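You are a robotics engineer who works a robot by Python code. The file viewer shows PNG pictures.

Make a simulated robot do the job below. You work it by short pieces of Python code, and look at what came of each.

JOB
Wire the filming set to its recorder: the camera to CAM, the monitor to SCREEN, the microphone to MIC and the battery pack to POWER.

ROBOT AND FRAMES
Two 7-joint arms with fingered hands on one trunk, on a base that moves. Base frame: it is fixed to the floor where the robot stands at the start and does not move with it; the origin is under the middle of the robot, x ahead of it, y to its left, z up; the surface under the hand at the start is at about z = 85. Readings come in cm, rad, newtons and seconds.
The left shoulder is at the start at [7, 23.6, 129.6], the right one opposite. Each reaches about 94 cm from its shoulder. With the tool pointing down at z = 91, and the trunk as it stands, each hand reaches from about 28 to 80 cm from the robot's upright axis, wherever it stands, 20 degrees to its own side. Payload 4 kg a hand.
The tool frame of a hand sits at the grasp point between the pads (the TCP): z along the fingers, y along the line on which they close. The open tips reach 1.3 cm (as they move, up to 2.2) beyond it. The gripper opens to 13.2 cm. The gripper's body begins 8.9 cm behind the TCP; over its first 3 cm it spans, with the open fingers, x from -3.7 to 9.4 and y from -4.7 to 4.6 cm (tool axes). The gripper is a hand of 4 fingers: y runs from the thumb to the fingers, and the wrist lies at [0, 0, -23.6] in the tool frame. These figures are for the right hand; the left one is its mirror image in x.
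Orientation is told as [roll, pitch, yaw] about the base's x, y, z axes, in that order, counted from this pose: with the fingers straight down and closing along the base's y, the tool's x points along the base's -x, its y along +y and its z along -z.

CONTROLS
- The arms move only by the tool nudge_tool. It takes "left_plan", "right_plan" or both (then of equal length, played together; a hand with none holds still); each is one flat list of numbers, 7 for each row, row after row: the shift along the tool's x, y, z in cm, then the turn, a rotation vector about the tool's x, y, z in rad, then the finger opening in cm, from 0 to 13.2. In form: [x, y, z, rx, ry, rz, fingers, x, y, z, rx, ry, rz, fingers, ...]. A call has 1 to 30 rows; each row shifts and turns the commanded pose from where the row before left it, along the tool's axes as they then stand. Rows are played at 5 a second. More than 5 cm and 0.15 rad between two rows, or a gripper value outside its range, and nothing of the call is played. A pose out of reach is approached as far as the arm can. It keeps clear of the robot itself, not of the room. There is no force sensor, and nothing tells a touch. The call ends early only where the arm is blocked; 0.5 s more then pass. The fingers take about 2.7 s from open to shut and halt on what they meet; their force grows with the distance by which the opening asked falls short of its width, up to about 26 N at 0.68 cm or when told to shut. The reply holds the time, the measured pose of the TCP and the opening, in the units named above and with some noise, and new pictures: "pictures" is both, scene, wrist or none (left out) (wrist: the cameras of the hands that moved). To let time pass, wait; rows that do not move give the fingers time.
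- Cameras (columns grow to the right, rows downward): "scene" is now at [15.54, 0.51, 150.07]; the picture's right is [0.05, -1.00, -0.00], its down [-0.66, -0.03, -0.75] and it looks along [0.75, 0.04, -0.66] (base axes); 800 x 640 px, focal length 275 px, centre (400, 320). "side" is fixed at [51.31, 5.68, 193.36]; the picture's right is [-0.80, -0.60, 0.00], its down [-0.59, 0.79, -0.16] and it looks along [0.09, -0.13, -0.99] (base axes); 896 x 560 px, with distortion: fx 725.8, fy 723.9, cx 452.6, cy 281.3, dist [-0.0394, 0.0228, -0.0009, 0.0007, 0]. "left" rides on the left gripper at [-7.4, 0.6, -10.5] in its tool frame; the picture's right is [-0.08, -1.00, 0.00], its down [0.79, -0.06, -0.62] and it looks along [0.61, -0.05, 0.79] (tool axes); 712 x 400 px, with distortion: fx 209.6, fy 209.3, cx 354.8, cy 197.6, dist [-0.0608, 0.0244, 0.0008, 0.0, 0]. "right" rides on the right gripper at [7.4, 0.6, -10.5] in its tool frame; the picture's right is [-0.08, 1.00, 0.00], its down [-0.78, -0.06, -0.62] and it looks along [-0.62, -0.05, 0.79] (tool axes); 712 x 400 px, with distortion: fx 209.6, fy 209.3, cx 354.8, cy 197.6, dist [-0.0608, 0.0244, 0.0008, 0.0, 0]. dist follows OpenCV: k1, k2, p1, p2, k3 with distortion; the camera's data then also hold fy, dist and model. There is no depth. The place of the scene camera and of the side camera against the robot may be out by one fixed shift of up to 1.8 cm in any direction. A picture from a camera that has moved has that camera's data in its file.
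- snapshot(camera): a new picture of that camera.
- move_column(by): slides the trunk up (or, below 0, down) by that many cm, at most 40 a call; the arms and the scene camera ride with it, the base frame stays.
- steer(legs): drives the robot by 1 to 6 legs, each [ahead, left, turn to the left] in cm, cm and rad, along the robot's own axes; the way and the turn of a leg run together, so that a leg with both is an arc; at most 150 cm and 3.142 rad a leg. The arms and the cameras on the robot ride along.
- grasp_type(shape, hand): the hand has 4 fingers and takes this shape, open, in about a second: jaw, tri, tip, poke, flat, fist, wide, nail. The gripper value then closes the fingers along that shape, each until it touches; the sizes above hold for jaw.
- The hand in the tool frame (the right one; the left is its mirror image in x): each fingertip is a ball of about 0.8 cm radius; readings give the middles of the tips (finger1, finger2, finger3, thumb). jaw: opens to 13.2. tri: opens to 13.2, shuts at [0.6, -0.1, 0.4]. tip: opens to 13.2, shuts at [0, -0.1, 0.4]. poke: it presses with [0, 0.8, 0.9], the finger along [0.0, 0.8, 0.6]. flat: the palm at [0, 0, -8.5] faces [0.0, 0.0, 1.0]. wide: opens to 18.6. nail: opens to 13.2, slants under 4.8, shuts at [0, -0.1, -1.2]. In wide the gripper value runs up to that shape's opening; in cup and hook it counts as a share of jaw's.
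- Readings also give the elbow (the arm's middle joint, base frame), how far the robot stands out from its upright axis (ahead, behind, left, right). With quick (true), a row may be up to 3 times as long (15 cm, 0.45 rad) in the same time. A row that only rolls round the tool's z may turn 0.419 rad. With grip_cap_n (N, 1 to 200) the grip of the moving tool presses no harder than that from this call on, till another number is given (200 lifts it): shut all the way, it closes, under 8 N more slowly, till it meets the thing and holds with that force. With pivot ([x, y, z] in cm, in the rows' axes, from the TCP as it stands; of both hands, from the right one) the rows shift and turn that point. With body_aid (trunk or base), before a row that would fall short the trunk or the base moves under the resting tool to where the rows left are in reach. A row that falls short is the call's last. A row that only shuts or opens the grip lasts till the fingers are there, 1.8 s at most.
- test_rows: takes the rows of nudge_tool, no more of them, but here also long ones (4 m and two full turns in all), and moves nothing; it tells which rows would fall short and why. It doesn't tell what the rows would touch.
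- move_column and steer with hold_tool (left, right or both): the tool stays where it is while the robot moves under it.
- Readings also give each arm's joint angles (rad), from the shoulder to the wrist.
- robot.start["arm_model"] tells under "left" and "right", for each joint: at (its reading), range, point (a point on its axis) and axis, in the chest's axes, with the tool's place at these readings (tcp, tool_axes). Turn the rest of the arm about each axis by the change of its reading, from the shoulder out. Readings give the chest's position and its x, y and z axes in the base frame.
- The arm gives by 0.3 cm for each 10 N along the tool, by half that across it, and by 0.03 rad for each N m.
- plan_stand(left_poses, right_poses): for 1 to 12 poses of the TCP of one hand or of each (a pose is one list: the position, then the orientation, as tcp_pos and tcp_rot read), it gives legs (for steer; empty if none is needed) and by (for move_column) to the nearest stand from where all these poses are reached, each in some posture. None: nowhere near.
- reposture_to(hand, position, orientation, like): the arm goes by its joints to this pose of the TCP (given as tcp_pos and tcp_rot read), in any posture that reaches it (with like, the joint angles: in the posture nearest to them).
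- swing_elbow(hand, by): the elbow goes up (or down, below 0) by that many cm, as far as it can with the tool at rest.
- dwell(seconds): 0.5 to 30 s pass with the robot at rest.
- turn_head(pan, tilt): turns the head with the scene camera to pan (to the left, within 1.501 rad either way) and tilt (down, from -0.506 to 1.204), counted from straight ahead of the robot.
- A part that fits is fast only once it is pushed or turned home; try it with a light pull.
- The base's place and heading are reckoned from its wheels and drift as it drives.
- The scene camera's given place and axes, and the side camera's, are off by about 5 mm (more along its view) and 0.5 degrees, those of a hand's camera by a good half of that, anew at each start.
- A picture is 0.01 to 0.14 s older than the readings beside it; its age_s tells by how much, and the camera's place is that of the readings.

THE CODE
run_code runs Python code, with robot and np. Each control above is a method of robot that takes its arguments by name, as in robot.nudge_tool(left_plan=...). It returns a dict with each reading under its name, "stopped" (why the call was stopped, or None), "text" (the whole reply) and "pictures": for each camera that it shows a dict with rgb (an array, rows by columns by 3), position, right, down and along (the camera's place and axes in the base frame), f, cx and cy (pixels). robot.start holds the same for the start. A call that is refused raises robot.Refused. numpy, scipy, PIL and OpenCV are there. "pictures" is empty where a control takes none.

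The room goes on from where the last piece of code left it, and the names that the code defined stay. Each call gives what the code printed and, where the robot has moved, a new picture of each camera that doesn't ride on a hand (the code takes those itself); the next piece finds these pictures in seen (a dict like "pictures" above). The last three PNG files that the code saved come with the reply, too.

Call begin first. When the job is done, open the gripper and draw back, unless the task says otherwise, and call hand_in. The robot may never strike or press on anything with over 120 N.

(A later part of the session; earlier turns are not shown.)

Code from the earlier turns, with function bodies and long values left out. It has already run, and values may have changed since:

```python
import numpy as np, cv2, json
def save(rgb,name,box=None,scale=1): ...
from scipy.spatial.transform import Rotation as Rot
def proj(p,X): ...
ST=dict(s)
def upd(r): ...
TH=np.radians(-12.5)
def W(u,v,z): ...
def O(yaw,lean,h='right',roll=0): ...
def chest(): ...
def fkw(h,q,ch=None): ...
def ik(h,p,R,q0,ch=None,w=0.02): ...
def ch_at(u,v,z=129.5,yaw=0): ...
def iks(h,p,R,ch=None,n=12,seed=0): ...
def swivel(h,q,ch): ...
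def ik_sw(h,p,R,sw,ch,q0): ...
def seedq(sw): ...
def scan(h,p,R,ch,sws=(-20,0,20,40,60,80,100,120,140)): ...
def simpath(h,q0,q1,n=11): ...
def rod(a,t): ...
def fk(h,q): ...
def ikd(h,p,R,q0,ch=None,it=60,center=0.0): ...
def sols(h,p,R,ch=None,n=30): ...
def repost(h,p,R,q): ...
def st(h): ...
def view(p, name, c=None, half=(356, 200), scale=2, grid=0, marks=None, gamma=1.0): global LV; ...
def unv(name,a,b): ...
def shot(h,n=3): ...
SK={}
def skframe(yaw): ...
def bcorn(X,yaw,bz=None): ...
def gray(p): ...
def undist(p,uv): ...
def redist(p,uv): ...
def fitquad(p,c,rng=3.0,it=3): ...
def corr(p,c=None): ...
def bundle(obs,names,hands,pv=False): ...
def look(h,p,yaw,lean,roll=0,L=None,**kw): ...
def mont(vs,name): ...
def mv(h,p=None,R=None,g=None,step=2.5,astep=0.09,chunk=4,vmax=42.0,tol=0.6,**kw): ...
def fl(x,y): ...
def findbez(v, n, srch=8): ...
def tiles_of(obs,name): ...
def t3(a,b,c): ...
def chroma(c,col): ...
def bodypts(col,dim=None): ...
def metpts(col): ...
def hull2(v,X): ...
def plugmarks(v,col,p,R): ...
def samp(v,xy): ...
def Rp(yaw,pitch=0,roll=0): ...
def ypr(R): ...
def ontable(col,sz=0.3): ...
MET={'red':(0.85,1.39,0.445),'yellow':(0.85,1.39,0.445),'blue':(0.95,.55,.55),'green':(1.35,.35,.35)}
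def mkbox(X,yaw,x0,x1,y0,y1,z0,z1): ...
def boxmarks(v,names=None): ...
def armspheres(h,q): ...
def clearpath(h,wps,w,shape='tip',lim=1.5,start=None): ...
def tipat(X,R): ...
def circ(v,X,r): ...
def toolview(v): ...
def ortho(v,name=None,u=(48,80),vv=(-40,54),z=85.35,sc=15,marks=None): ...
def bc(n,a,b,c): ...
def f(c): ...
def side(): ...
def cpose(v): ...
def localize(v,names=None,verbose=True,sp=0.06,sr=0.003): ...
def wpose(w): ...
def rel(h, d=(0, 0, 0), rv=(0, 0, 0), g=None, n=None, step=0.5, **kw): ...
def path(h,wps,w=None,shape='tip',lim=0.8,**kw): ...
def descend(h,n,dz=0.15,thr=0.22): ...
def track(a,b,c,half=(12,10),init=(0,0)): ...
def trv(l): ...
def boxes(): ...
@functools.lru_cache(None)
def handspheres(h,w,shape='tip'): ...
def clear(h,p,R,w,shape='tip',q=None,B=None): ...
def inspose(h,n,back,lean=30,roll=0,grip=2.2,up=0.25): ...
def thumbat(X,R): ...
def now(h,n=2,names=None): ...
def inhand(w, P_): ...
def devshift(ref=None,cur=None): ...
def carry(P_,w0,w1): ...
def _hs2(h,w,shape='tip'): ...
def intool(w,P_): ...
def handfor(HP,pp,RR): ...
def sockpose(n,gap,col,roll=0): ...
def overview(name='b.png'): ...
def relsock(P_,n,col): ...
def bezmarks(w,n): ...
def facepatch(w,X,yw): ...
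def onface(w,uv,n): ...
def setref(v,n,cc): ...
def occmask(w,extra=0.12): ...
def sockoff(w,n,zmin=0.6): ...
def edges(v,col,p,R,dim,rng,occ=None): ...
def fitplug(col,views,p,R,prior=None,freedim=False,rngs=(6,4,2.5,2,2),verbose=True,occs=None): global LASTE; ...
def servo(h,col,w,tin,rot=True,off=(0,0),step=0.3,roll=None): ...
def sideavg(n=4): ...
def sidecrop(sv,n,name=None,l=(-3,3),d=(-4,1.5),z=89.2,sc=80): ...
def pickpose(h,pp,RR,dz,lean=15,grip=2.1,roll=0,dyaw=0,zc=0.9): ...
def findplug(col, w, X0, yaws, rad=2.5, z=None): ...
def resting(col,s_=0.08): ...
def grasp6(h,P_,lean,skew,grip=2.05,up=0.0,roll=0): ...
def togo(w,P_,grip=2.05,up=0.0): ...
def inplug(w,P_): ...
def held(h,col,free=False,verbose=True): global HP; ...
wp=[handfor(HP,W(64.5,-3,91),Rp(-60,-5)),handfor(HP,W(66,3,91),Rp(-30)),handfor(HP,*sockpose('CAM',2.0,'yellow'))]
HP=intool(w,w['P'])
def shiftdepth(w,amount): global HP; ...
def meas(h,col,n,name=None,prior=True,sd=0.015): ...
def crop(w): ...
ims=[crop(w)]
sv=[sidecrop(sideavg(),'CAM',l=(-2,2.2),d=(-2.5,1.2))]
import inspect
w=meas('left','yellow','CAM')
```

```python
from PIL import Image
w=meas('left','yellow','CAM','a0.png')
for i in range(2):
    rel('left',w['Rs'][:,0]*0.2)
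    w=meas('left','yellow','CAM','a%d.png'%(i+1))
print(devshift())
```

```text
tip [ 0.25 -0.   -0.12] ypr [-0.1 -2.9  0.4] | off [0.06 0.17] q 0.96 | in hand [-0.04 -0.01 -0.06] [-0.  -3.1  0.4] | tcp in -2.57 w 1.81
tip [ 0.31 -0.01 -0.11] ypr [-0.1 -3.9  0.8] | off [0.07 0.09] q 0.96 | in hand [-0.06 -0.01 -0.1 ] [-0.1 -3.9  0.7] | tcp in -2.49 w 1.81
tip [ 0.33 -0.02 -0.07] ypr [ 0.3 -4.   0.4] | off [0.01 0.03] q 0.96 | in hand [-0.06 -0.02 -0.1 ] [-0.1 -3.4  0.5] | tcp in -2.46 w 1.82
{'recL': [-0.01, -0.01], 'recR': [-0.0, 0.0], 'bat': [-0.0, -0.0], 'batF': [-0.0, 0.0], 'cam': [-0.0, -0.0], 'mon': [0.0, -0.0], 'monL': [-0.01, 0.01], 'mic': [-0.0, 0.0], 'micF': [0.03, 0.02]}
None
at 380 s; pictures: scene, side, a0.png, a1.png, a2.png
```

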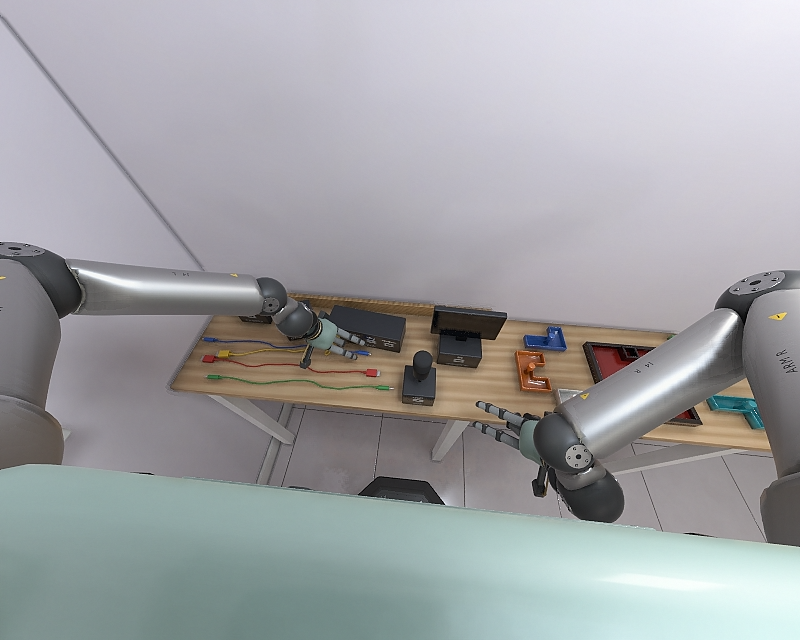

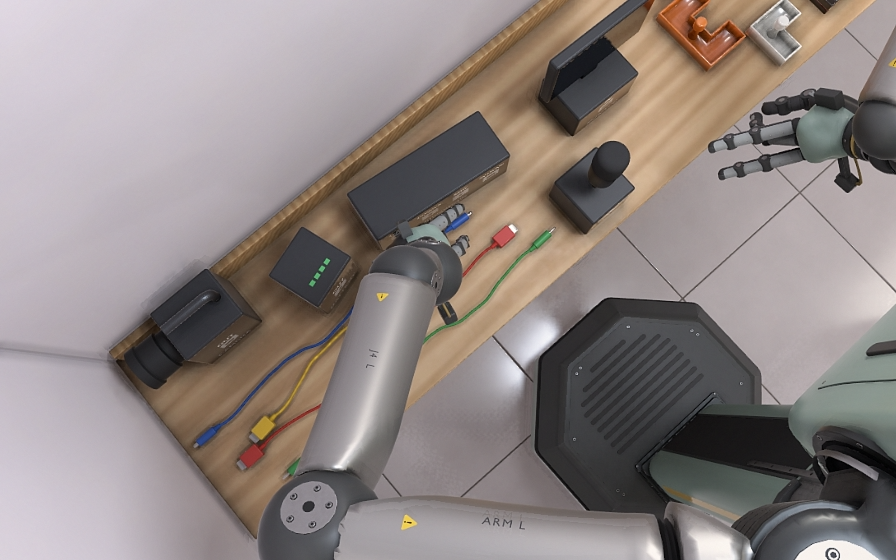

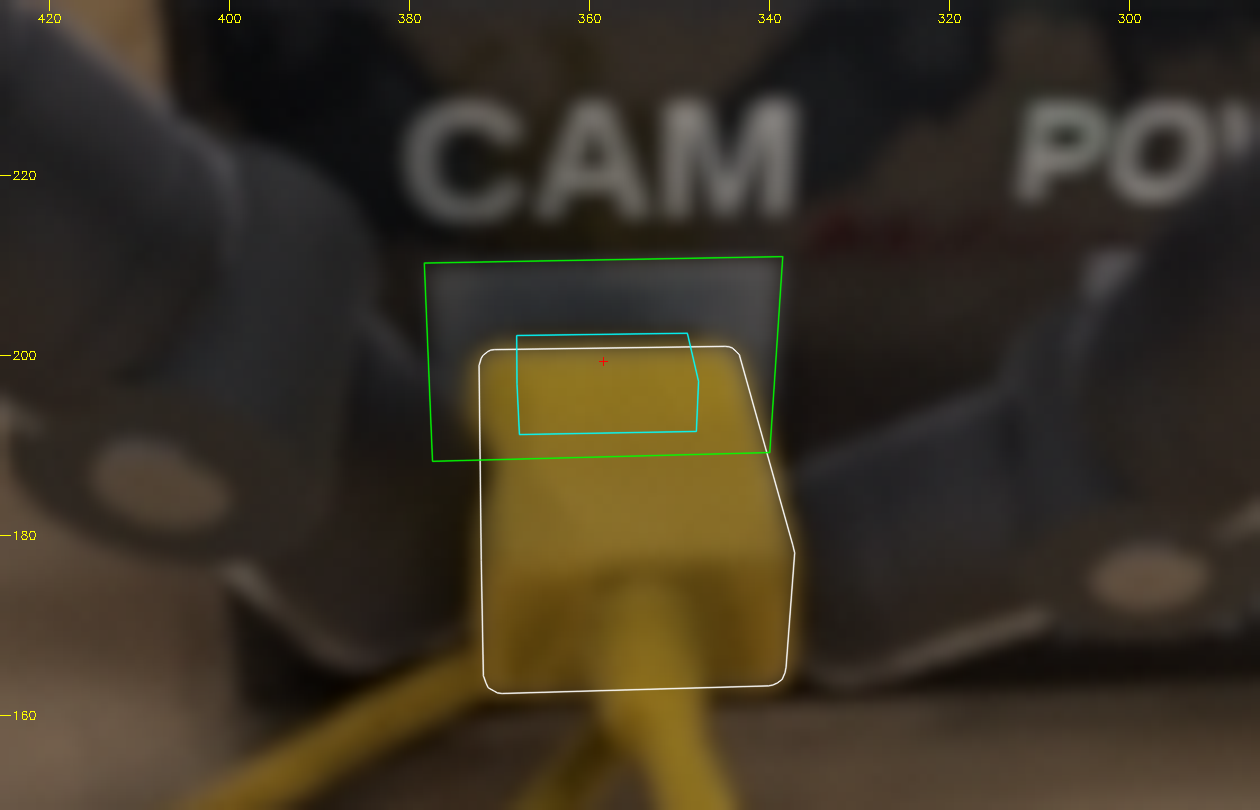

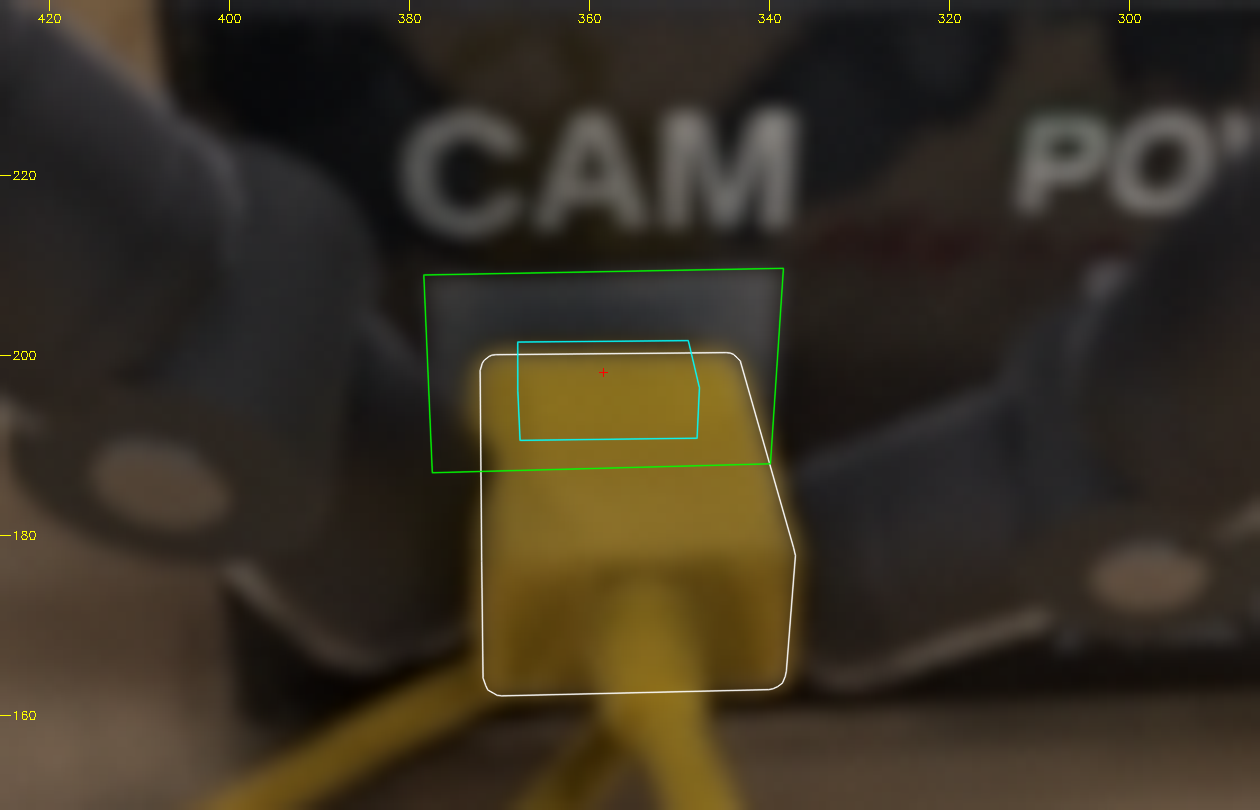

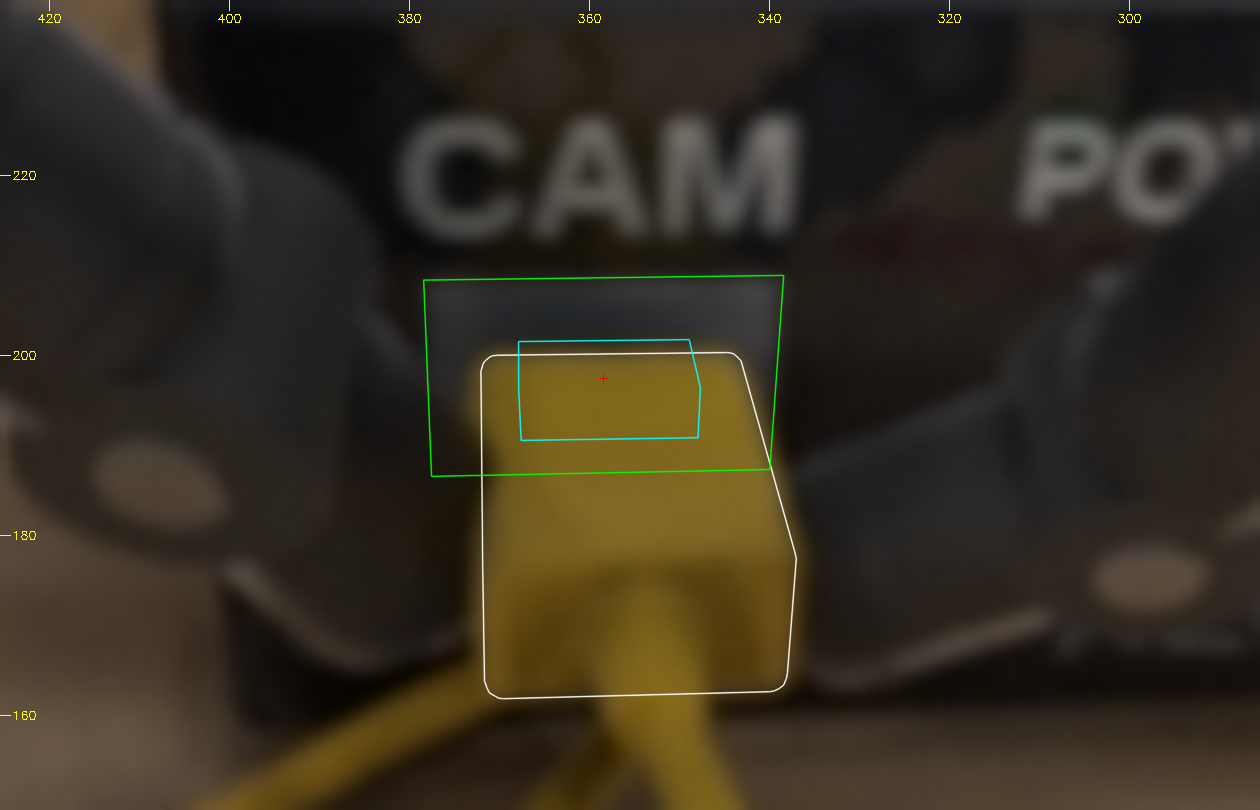

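```python
print(w.keys())
X,yaw=SK['CAM'][0],SK['CAM'][1]
print(X,yaw)
Rs=w['Rs']
print(w['tips'])
print(ST.keys() if hasattr(ST,'keys') else ST)
view(w,'a0.png',(356,200),(300,190),2.0) if False else None
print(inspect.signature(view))
sv=sideavg(); sidecrop(sv,'CAM','a1.png',l=(-12,5),d=(-8,3),sc=50)
Image.fromarray(np.ascontiguousarray(w['rgb'][::-1,::-1]).astype(np.uint8)).resize((1424,800),Image.LANCZOS).save('a0.png')
```

```text
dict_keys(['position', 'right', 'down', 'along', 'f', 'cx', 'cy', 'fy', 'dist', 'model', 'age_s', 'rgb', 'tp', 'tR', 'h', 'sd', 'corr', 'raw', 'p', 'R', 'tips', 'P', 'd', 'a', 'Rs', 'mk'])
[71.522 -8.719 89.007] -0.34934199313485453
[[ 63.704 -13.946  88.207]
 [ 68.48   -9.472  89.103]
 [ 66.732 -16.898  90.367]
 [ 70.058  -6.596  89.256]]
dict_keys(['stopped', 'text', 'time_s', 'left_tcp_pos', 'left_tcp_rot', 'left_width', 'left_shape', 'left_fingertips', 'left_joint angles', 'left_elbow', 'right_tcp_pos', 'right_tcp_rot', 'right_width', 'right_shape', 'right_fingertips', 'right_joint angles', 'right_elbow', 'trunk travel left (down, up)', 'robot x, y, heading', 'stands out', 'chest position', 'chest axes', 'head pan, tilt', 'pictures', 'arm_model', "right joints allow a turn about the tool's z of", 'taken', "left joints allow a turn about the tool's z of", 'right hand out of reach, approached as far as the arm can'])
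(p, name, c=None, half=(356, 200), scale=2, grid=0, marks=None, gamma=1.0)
at 380 s; pictures: a0.png
```

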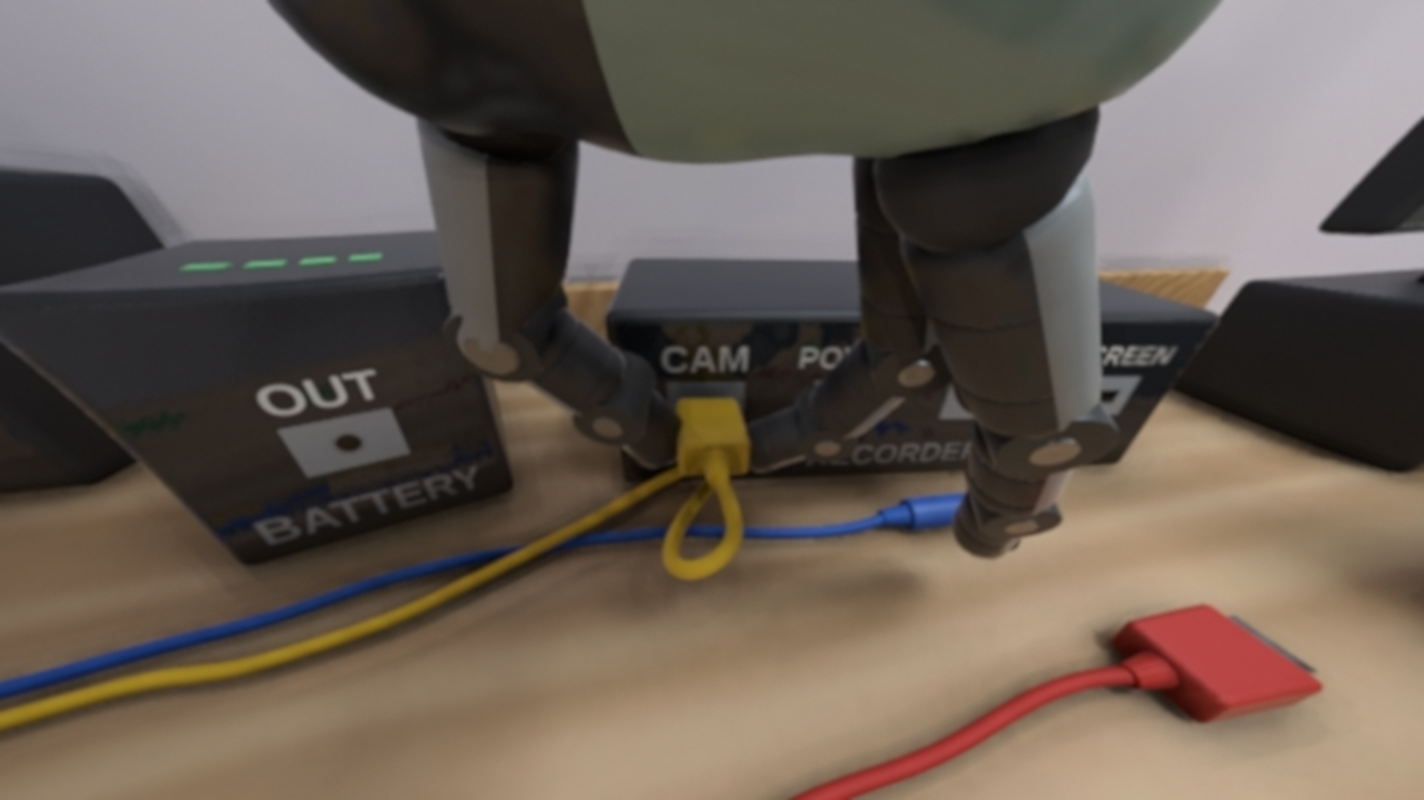

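```python
print(np.round((np.array(w['tips'])-X)@Rs,2))
print(np.round((w['p']-X)@Rs,2), ST['left_fingertips'])
im=sidecrop(sv,'CAM',None,l=(-12,5),d=(-8,3),sc=50)
print(type(im), getattr(im,'shape',None))
(im if isinstance(im,Image.Image) else Image.fromarray(im.astype(np.uint8))).save('a1.png')
```

```text
[[-5.56 -7.59 -0.8 ]
 [-2.6  -1.75  0.1 ]
 [-1.7  -9.32  1.36]
 [-2.1   1.49  0.25]]
[-2.46 -0.17  0.47] [[-2.3, 7.79, 0.44], [-0.05, 1.58, 0.37], [2.27, 8.94, -0.14], [0.02, -1.7, 0.25]]
<class 'numpy.ndarray'> (550, 850, 3)
at 380 s; pictures: a1.png
```

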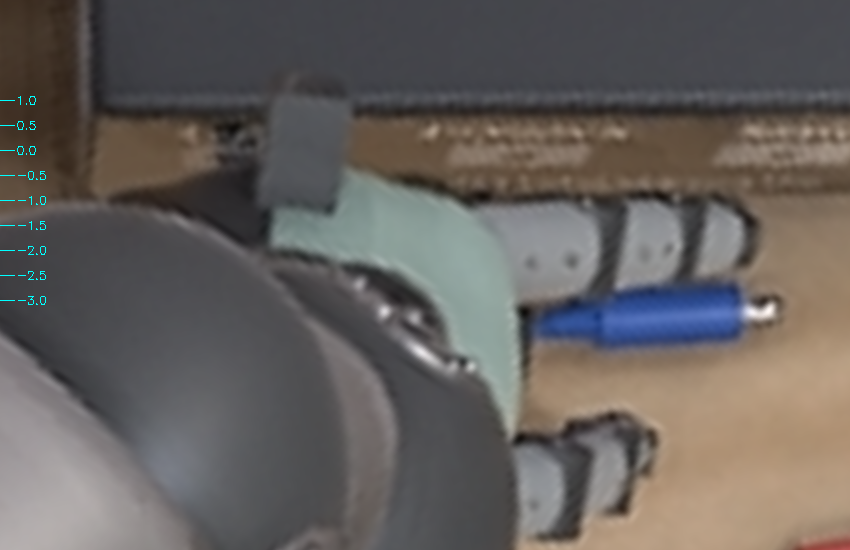

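```python
def m2(h,col,n,name=None):
    w=meas(h,col,n,name)
    X=SK[n][0]
    print('    tcp vis',np.round((w['p']-X)@w['Rs'],2),' tcp read',np.round((np.array(ST[h+'_tcp_pos'])-X)@w['Rs'],2),' rot',np.round(np.degrees(ST[h+'_tcp_rot']),1))
    return w
w=m2('left','yellow','CAM')
Rs=w['Rs']
rel('left',-Rs[:,0]*0.45); w=m2('left','yellow','CAM')
for dz in (-0.2,-0.2,-0.2,0.2):
    rel('left',Rs[:,2]*dz); print('dz',dz); w=m2('left','yellow','CAM')
```

```text
tip [ 0.33 -0.02 -0.07] ypr [ 0.4 -3.9  0.4] | off [0.01 0.02] q 0.96 | in hand [-0.06 -0.02 -0.1 ] [-0.1 -3.4  0.5] | tcp in -2.46 w 1.82
    tcp vis [-2.46 -0.17  0.47]  tcp read [-2.58 -0.03  0.49]  rot [ -0.2  20.8 151.4]
tip [ 0.33 -0.03 -0.06] ypr [ 0.  -3.8  0.1] | off [0.21 0.17] q 0.96 | in hand [-0.06 -0.03 -0.1 ] [-0.4 -3.6  0.2] | tcp in -2.46 w 1.81
    tcp vis [-2.46  0.02  0.59]  tcp read [-2.62 -0.02  0.5 ]  rot [ -0.4  21.  151.4]
dz -0.2
tip [ 0.29 -0.01 -0.09] ypr [ 0.4 -2.2  0.4] | off [0.14 0.06] q 0.97 | in hand [-0.01 -0.01 -0.02] [ 0.  -2.   0.4] | tcp in -2.55 w 1.81
    tcp vis [-2.55 -0.04  0.37]  tcp read [-2.53 -0.09  0.46]  rot [ -0.5  21.1 151.4]
dz -0.2
tip [ 0.34 -0.02 -0.12] ypr [0.2 2.2 0.1] | off [0.08 0.02] q 0.98 | in hand [ 0.05 -0.03  0.09] [-0.2  2.4  0. ] | tcp in -2.57 w 1.82
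    tcp vis [-2.57 -0.09  0.11]  tcp read [-2.49 -0.07  0.12]  rot [ -0.5  21.1 151.4]
dz -0.2
tip [ 0.42 -0.03 -0.2 ] ypr [-0.   5.6 -0.4] | off [0.02 0.02] q 0.98 | in hand [ 0.1  -0.04  0.19] [-0.5  5.8 -0.4] | tcp in -2.53 w 1.82
    tcp vis [-2.53 -0.14 -0.11]  tcp read [-2.62 -0.08  0.03]  rot [ -0.5  21.2 151.4]
dz 0.2
tip [ 0.34 -0.02 -0.15] ypr [-0.1  3.5  0. ] | off [0.08 0.09] q 0.98 | in hand [ 0.06 -0.04  0.12] [-0.5  3.5 -0. ] | tcp in -2.58 w 1.81
    tcp vis [-2.58 -0.08  0.1 ]  tcp read [-2.57 -0.11 -0.02]  rot [ -0.5  21.1 151.4]
at 386 s; pictures: scene, side
```

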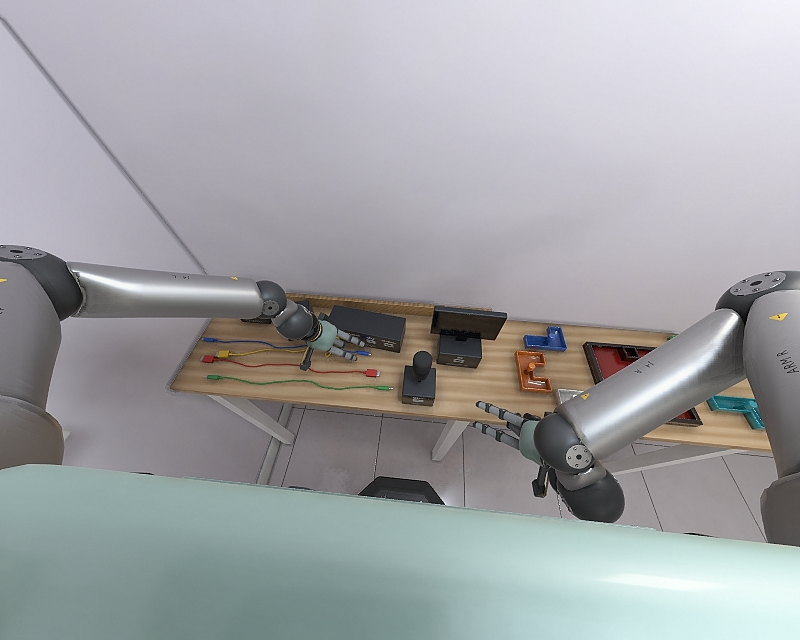

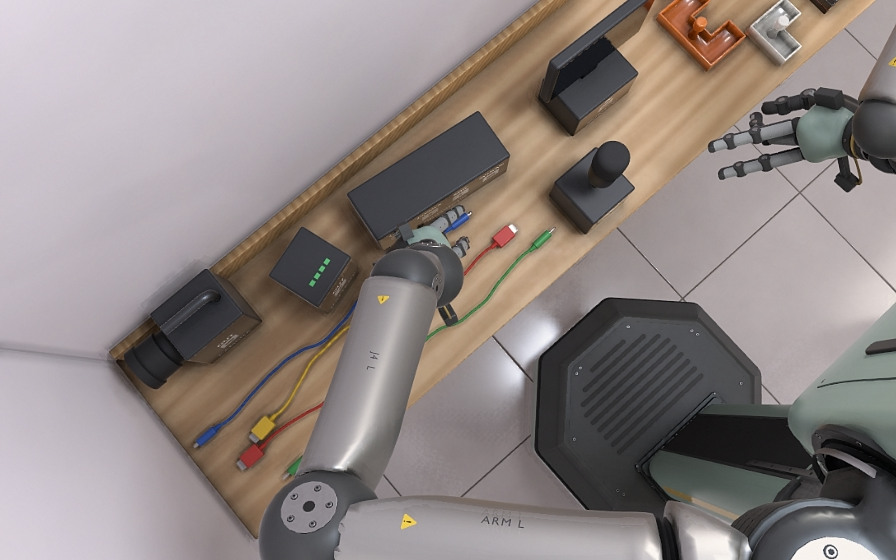

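```python
rel('left',Rs[:,2]*0.15); w=m2('left','yellow','CAM','a0.png')
for i in range(3):
    rel('left',-Rs[:,0]*0.2); w=m2('left','yellow','CAM','a%d.png'%(min(i+1,2)))
```

```text
tip [ 0.36 -0.01 -0.14] ypr [-0.1  1.6  0.3] | off [0.1  0.16] q 0.97 | in hand [ 0.03 -0.05  0.06] [-0.5  1.9  0.3] | tcp in -2.52 w 1.81
    tcp vis [-2.52 -0.04  0.27]  tcp read [-2.57 -0.12  0.22]  rot [ -0.4  21.  151.4]
tip [ 0.03  0.09 -0.26] ypr [-0.  -0.4 -0.1] | off [0.19 0.01] q 0.98 | in hand [ 0.   -0.02  0.02] [-0.4 -0.2 -0.2] | tcp in -2.83 w 1.81
    tcp vis [-2.83  0.12  0.08]  tcp read [-2.86  0.03  0.14]  rot [ -0.5  21.  151.4]
tip [-0.04 -0.03 -0.1 ] ypr [-0.1 -0.5 -0.1] | off [0.05 0.02] q 0.98 | in hand [ 0.   -0.03  0.01] [-0.5 -0.3 -0.2] | tcp in -2.90 w 1.81
    tcp vis [-2.9  -0.12  0.25]  tcp read [-3.06 -0.15  0.33]  rot [ -0.5  21.  151.4]
tip [-0.31  0.   -0.17] ypr [-0.8 -0.  -0.1] | off [ 0.07 -0.01] q 0.98 | in hand [ 0.01 -0.04  0.02] [-1.2  0.2 -0.2] | tcp in -3.17 w 1.81
    tcp vis [-3.17 -0.05  0.14]  tcp read [-3.19 -0.05  0.19]  rot [ -0.5  21.  151.4]
at 391 s; pictures: scene, side, a0.png, a1.png, a2.png
```

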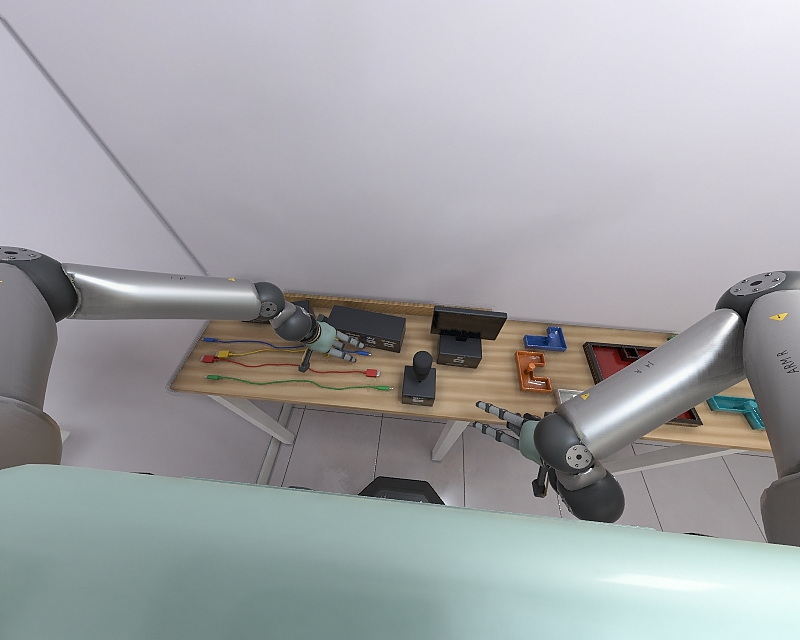

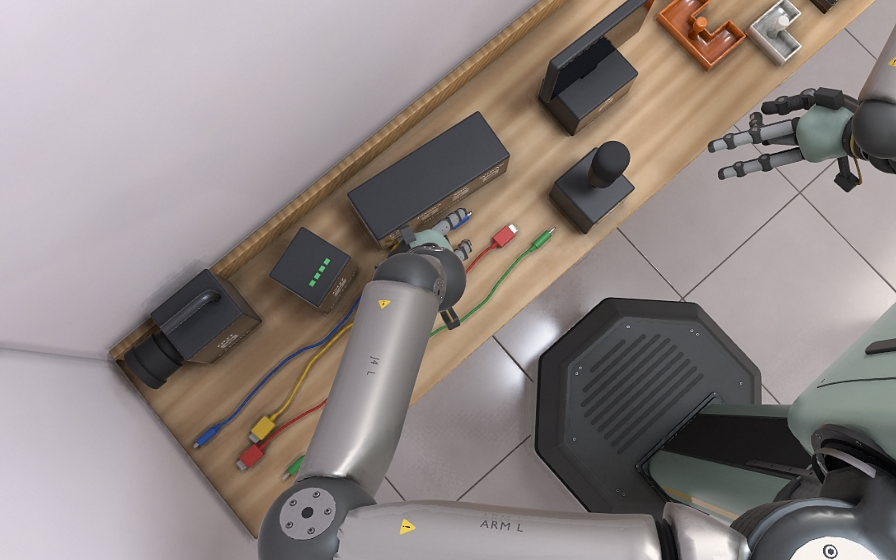

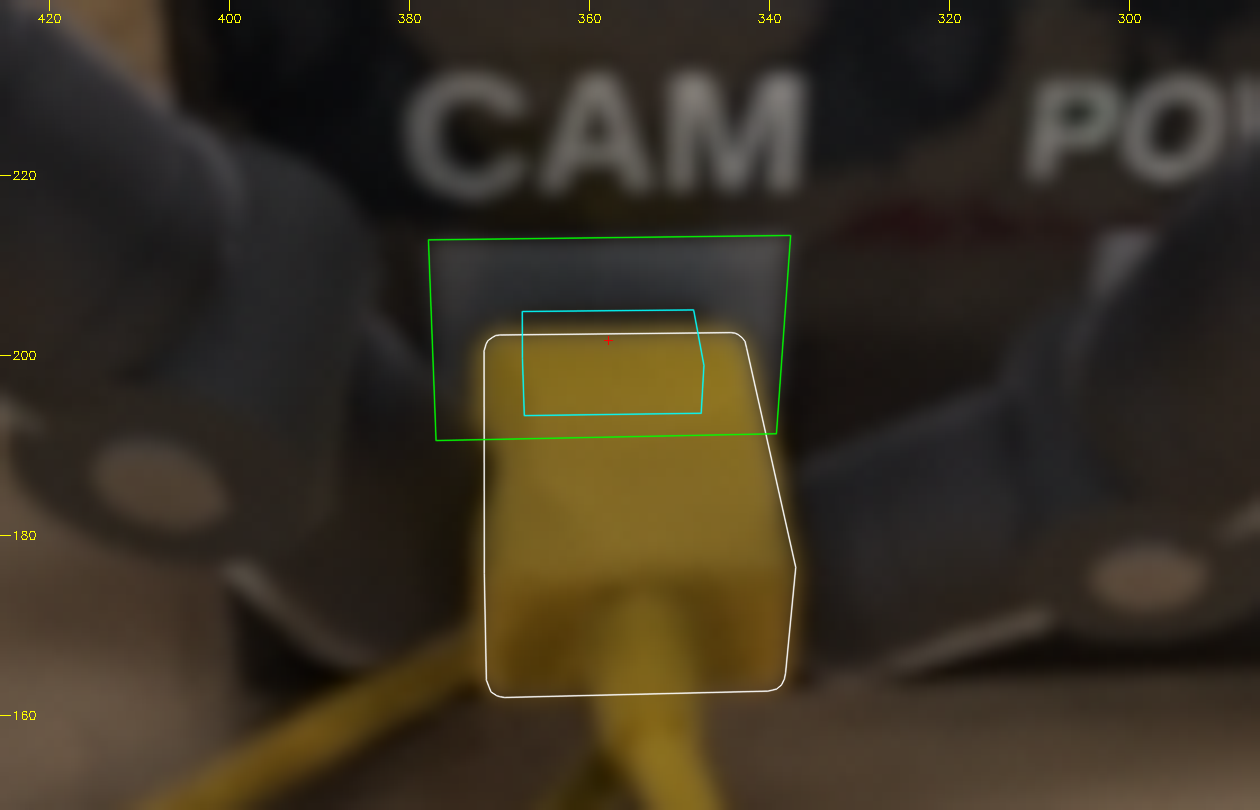

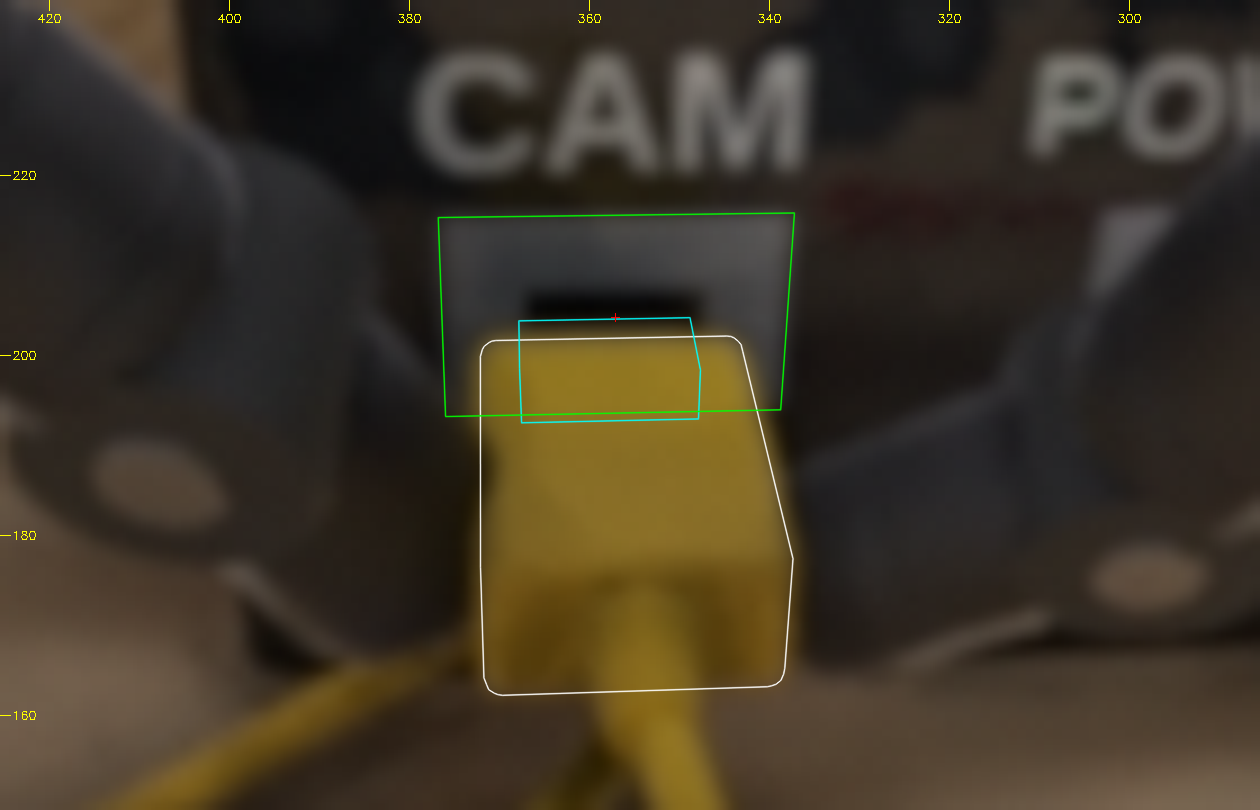

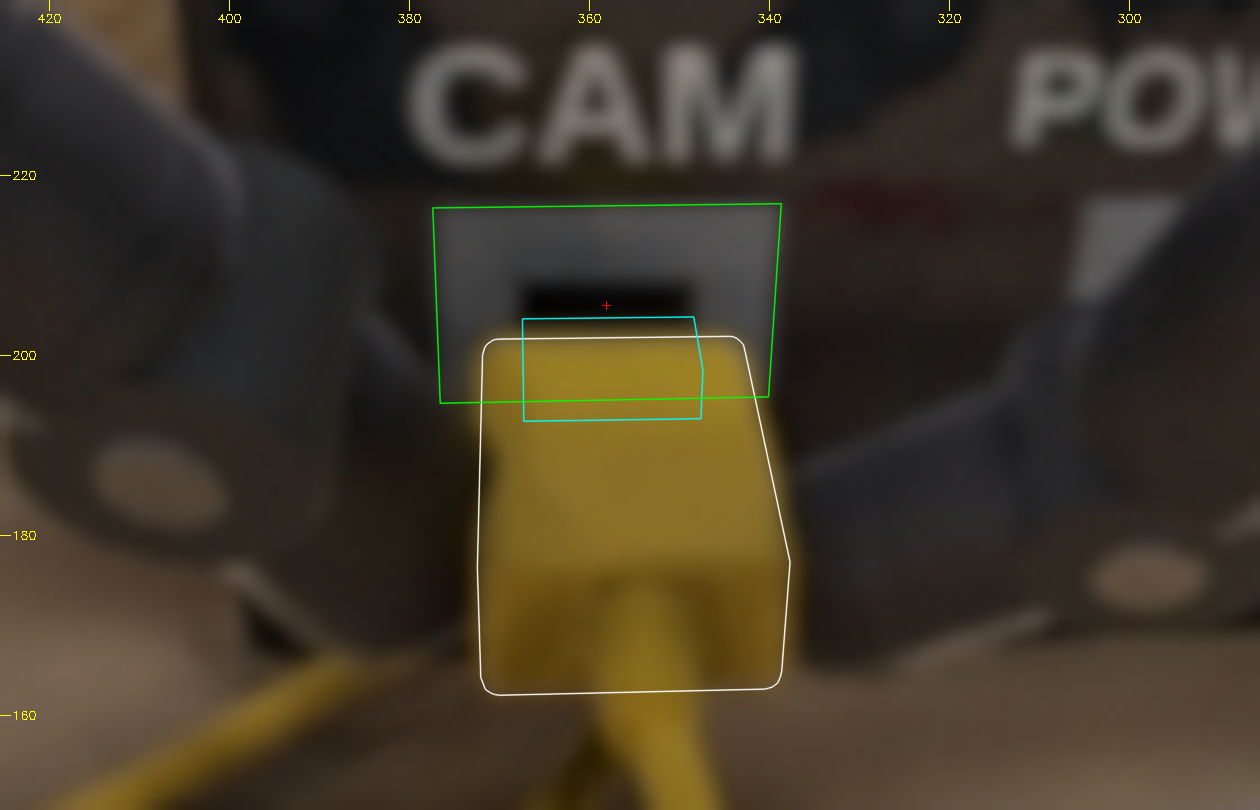

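```python
rel('left',Rs[:,2]*0.95); w=m2('left','yellow','CAM')
for i in range(5):
    rel('left',Rs[:,0]*0.18); w=m2('left','yellow','CAM','a0.png')
```

```text
tip [-0.29  0.03  0.87] ypr [0.1 0.8 0.5] | off [0.06 0.03] q 0.96 | in hand [ 0.02 -0.04  0.04] [-0.4  0.9  0.4] | tcp in -3.16 w 1.81
    tcp vis [-3.16 -0.05  1.19]  tcp read [-3.14 -0.1   1.17]  rot [ -0.5  21.  151.4]
tip [ 0.01 -0.03  0.77] ypr [-0.1  0.2  0.3] | off [0.01 0.06] q 0.96 | in hand [ 0.01 -0.04  0.02] [-0.5  0.3  0.2] | tcp in -2.86 w 1.81
    tcp vis [-2.86 -0.16  1.14]  tcp read [-2.91 -0.21  1.14]  rot [ -0.5  21.1 151.4]
tip [0.03 0.02 0.78] ypr [-0.6 -0.1  0.6] | off [-0.03  0.17] q 0.96 | in hand [-0.   -0.05  0.01] [-1.   0.1  0.5] | tcp in -2.83 w 1.81
    tcp vis [-2.83 -0.12  1.29]  tcp read [-2.82 -0.03  1.34]  rot [ -0.5  21.  151.4]
tip [0.05 0.01 0.78] ypr [-0.4  0.5  0.6] | off [-0.02  0.18] q 0.96 | in hand [ 0.   -0.05  0.02] [-0.8  0.8  0.5] | tcp in -2.81 w 1.81
    tcp vis [-2.81 -0.12  1.27]  tcp read [-2.8  -0.03  1.32]  rot [ -0.5  20.9 151.2]
tip [0.16 0.   0.71] ypr [-0.2  1.3  0.6] | off [0.12 0.18] q 0.96 | in hand [ 0.01 -0.06  0.04] [-0.6  1.9  0.5] | tcp in -2.70 w 1.82
    tcp vis [-2.7   0.01  1.18]  tcp read [-2.82 -0.08  1.06]  rot [ -0.5  20.8 151.2]
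tip [0.1  0.01 0.74] ypr [-0.4  1.   0.5] | off [0.   0.11] q 0.95 | in hand [ 0.   -0.07  0.02] [-0.7  1.6  0.4] | tcp in -2.76 w 1.82
    tcp vis [-2.76 -0.09  1.17]  tcp read [-2.71  0.02  1.12]  rot [ -0.5  20.7 151.3]
at 397 s; pictures: scene, side, a0.png
```

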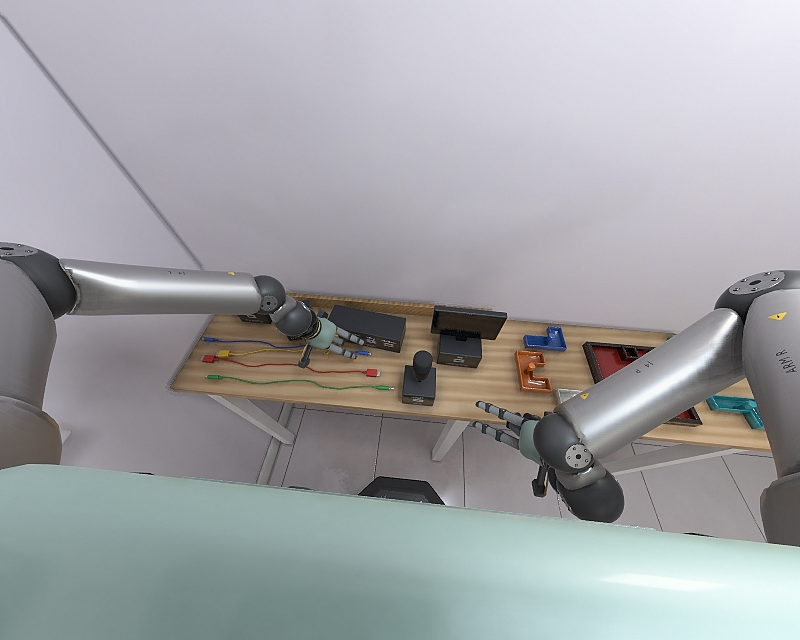

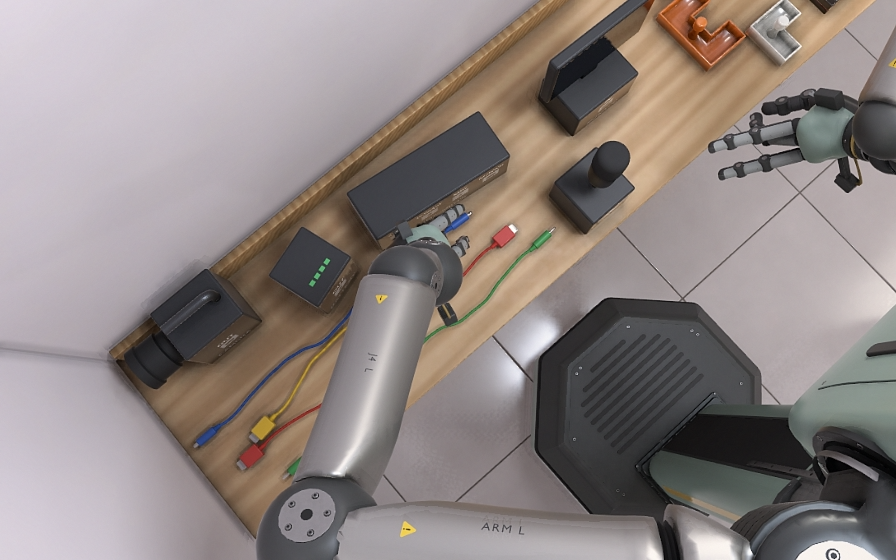

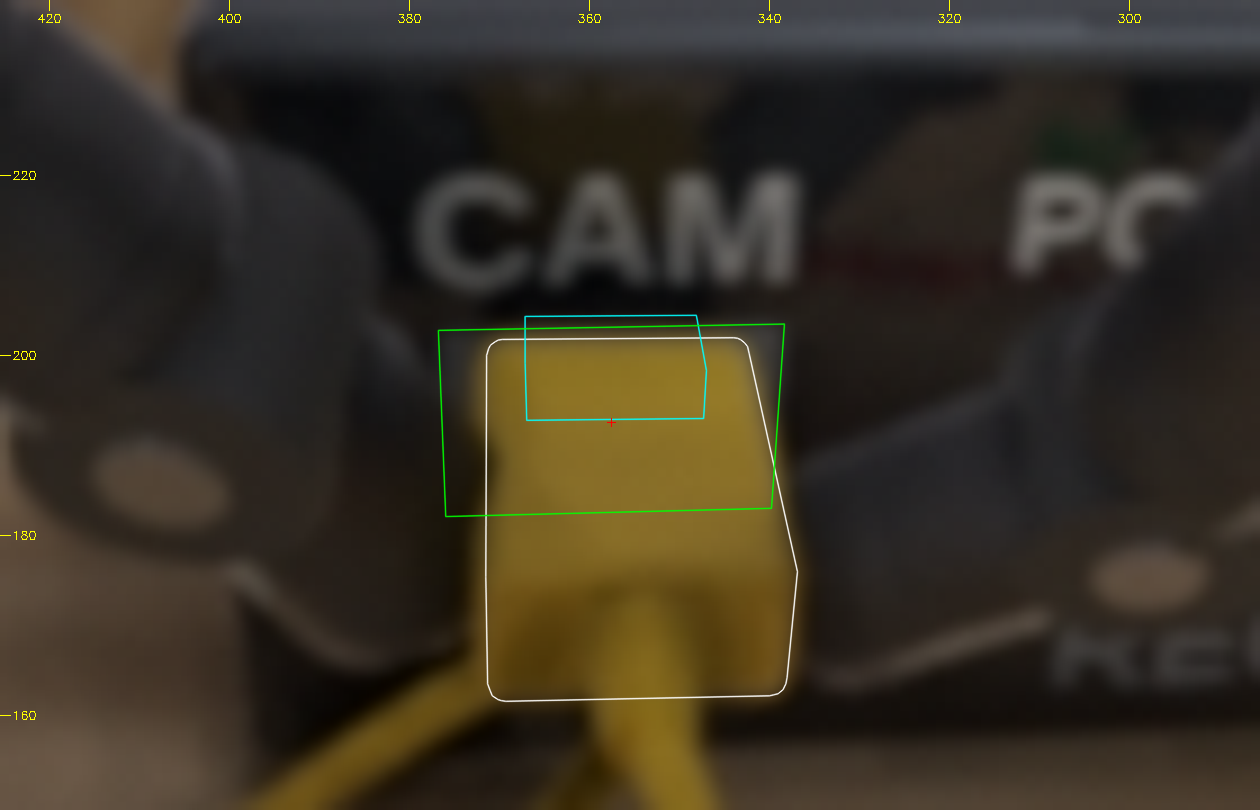

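```python
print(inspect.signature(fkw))
def defl(h,n=4):
    D=[]
    for i in range(n):
        r=robot.snapshot(camera=h) if False else robot.dwell(seconds=0.5)
        upd(r)
        q=np.array(ST[h+'_joint angles'])
        o=fkw(h,q)
        D.append(np.r_[o[0]-np.array(ST[h+'_tcp_pos']),q])
    return np.mean(D,0)
print(fkw('left',np.array(ST['left_joint angles'])))
```

```text
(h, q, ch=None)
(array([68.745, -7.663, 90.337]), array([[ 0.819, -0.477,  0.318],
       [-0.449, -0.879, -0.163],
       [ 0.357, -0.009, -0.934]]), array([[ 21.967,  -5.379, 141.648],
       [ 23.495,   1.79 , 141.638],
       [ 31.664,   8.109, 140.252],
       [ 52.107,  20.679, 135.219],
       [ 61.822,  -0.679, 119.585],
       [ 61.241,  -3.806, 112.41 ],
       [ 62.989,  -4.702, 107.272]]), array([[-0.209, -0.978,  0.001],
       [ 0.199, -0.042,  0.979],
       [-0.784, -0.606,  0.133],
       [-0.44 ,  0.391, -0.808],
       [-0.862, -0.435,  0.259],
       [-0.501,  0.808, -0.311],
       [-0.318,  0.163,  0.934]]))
at 397 s; pictures: none, as the robot has not moved
```

```python
def defl(h,n=3):
    D=[]
    for i in range(n):
        r=robot.dwell(seconds=0.5); upd(r)
        q=np.array(ST[h+'_joint angles'])
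        o=fkw(h,q)
        D.append(np.r_[(o[0]-X)@Rs,(np.array(ST[h+'_tcp_pos'])-X)@Rs,q])
    D=np.array(D); m=D.mean(0)
    print('fk',np.round(m[:3],2),'tcp',np.round(m[3:6],2),'diff',np.round(m[:3]-m[3:6],2),'sd',np.round(D.std(0)[:6],2),np.round(m[6:],3))
    return m
defl('left')
for i in range(4):
    rel('left',-Rs[:,0]*0.25); defl('left')
w=m2('left','yellow','CAM')
```

```text
fk [-2.96  0.04  1.32] tcp [-2.7   0.03  1.12] diff [-0.26  0.02  0.2 ] sd [0. 0. 0. 0. 0. 0.] [ 1.365  0.859 -2.033  1.798 -0.663 -0.461  0.487]
fk [-3.02  0.08  1.31] tcp [-2.73  0.03  1.14] diff [-0.29  0.05  0.16] sd [0. 0. 0. 0. 0. 0.] [ 1.363  0.864 -2.033  1.803 -0.658 -0.466  0.483]
fk [-3.04 -0.04  1.52] tcp [-2.71 -0.13  1.31] diff [-0.33  0.09  0.21] sd [0. 0. 0. 0. 0. 0.] [ 1.363  0.866 -2.032  1.808 -0.658 -0.471  0.485]
fk [-3.29 -0.17  1.51] tcp [-2.99 -0.12  1.32] diff [-0.3  -0.04  0.18] sd [0.01 0.05 0.   0.01 0.   0.  ] [ 1.361  0.87  -2.032  1.817 -0.656 -0.476  0.485]
fk [-3.55 -0.13  1.53] tcp [-3.2  -0.11  1.2 ] diff [-0.34 -0.02  0.33] sd [0.   0.05 0.   0.   0.01 0.  ] [ 1.36   0.877 -2.033  1.826 -0.654 -0.482  0.485]
tip [-0.36 -0.06  0.81] ypr [0.  0.4 0.8] | off [0.13 0.13] q 0.96 | in hand [ 0.02 -0.05  0.03] [-0.5  0.5  0.7] | tcp in -3.23 w 1.82
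    tcp vis [-3.23 -0.06  1.24]  tcp read [-3.21 -0.12  1.2 ]  rot [ -0.5  21.1 151.4]
at 407 s; pictures: scene, side
```

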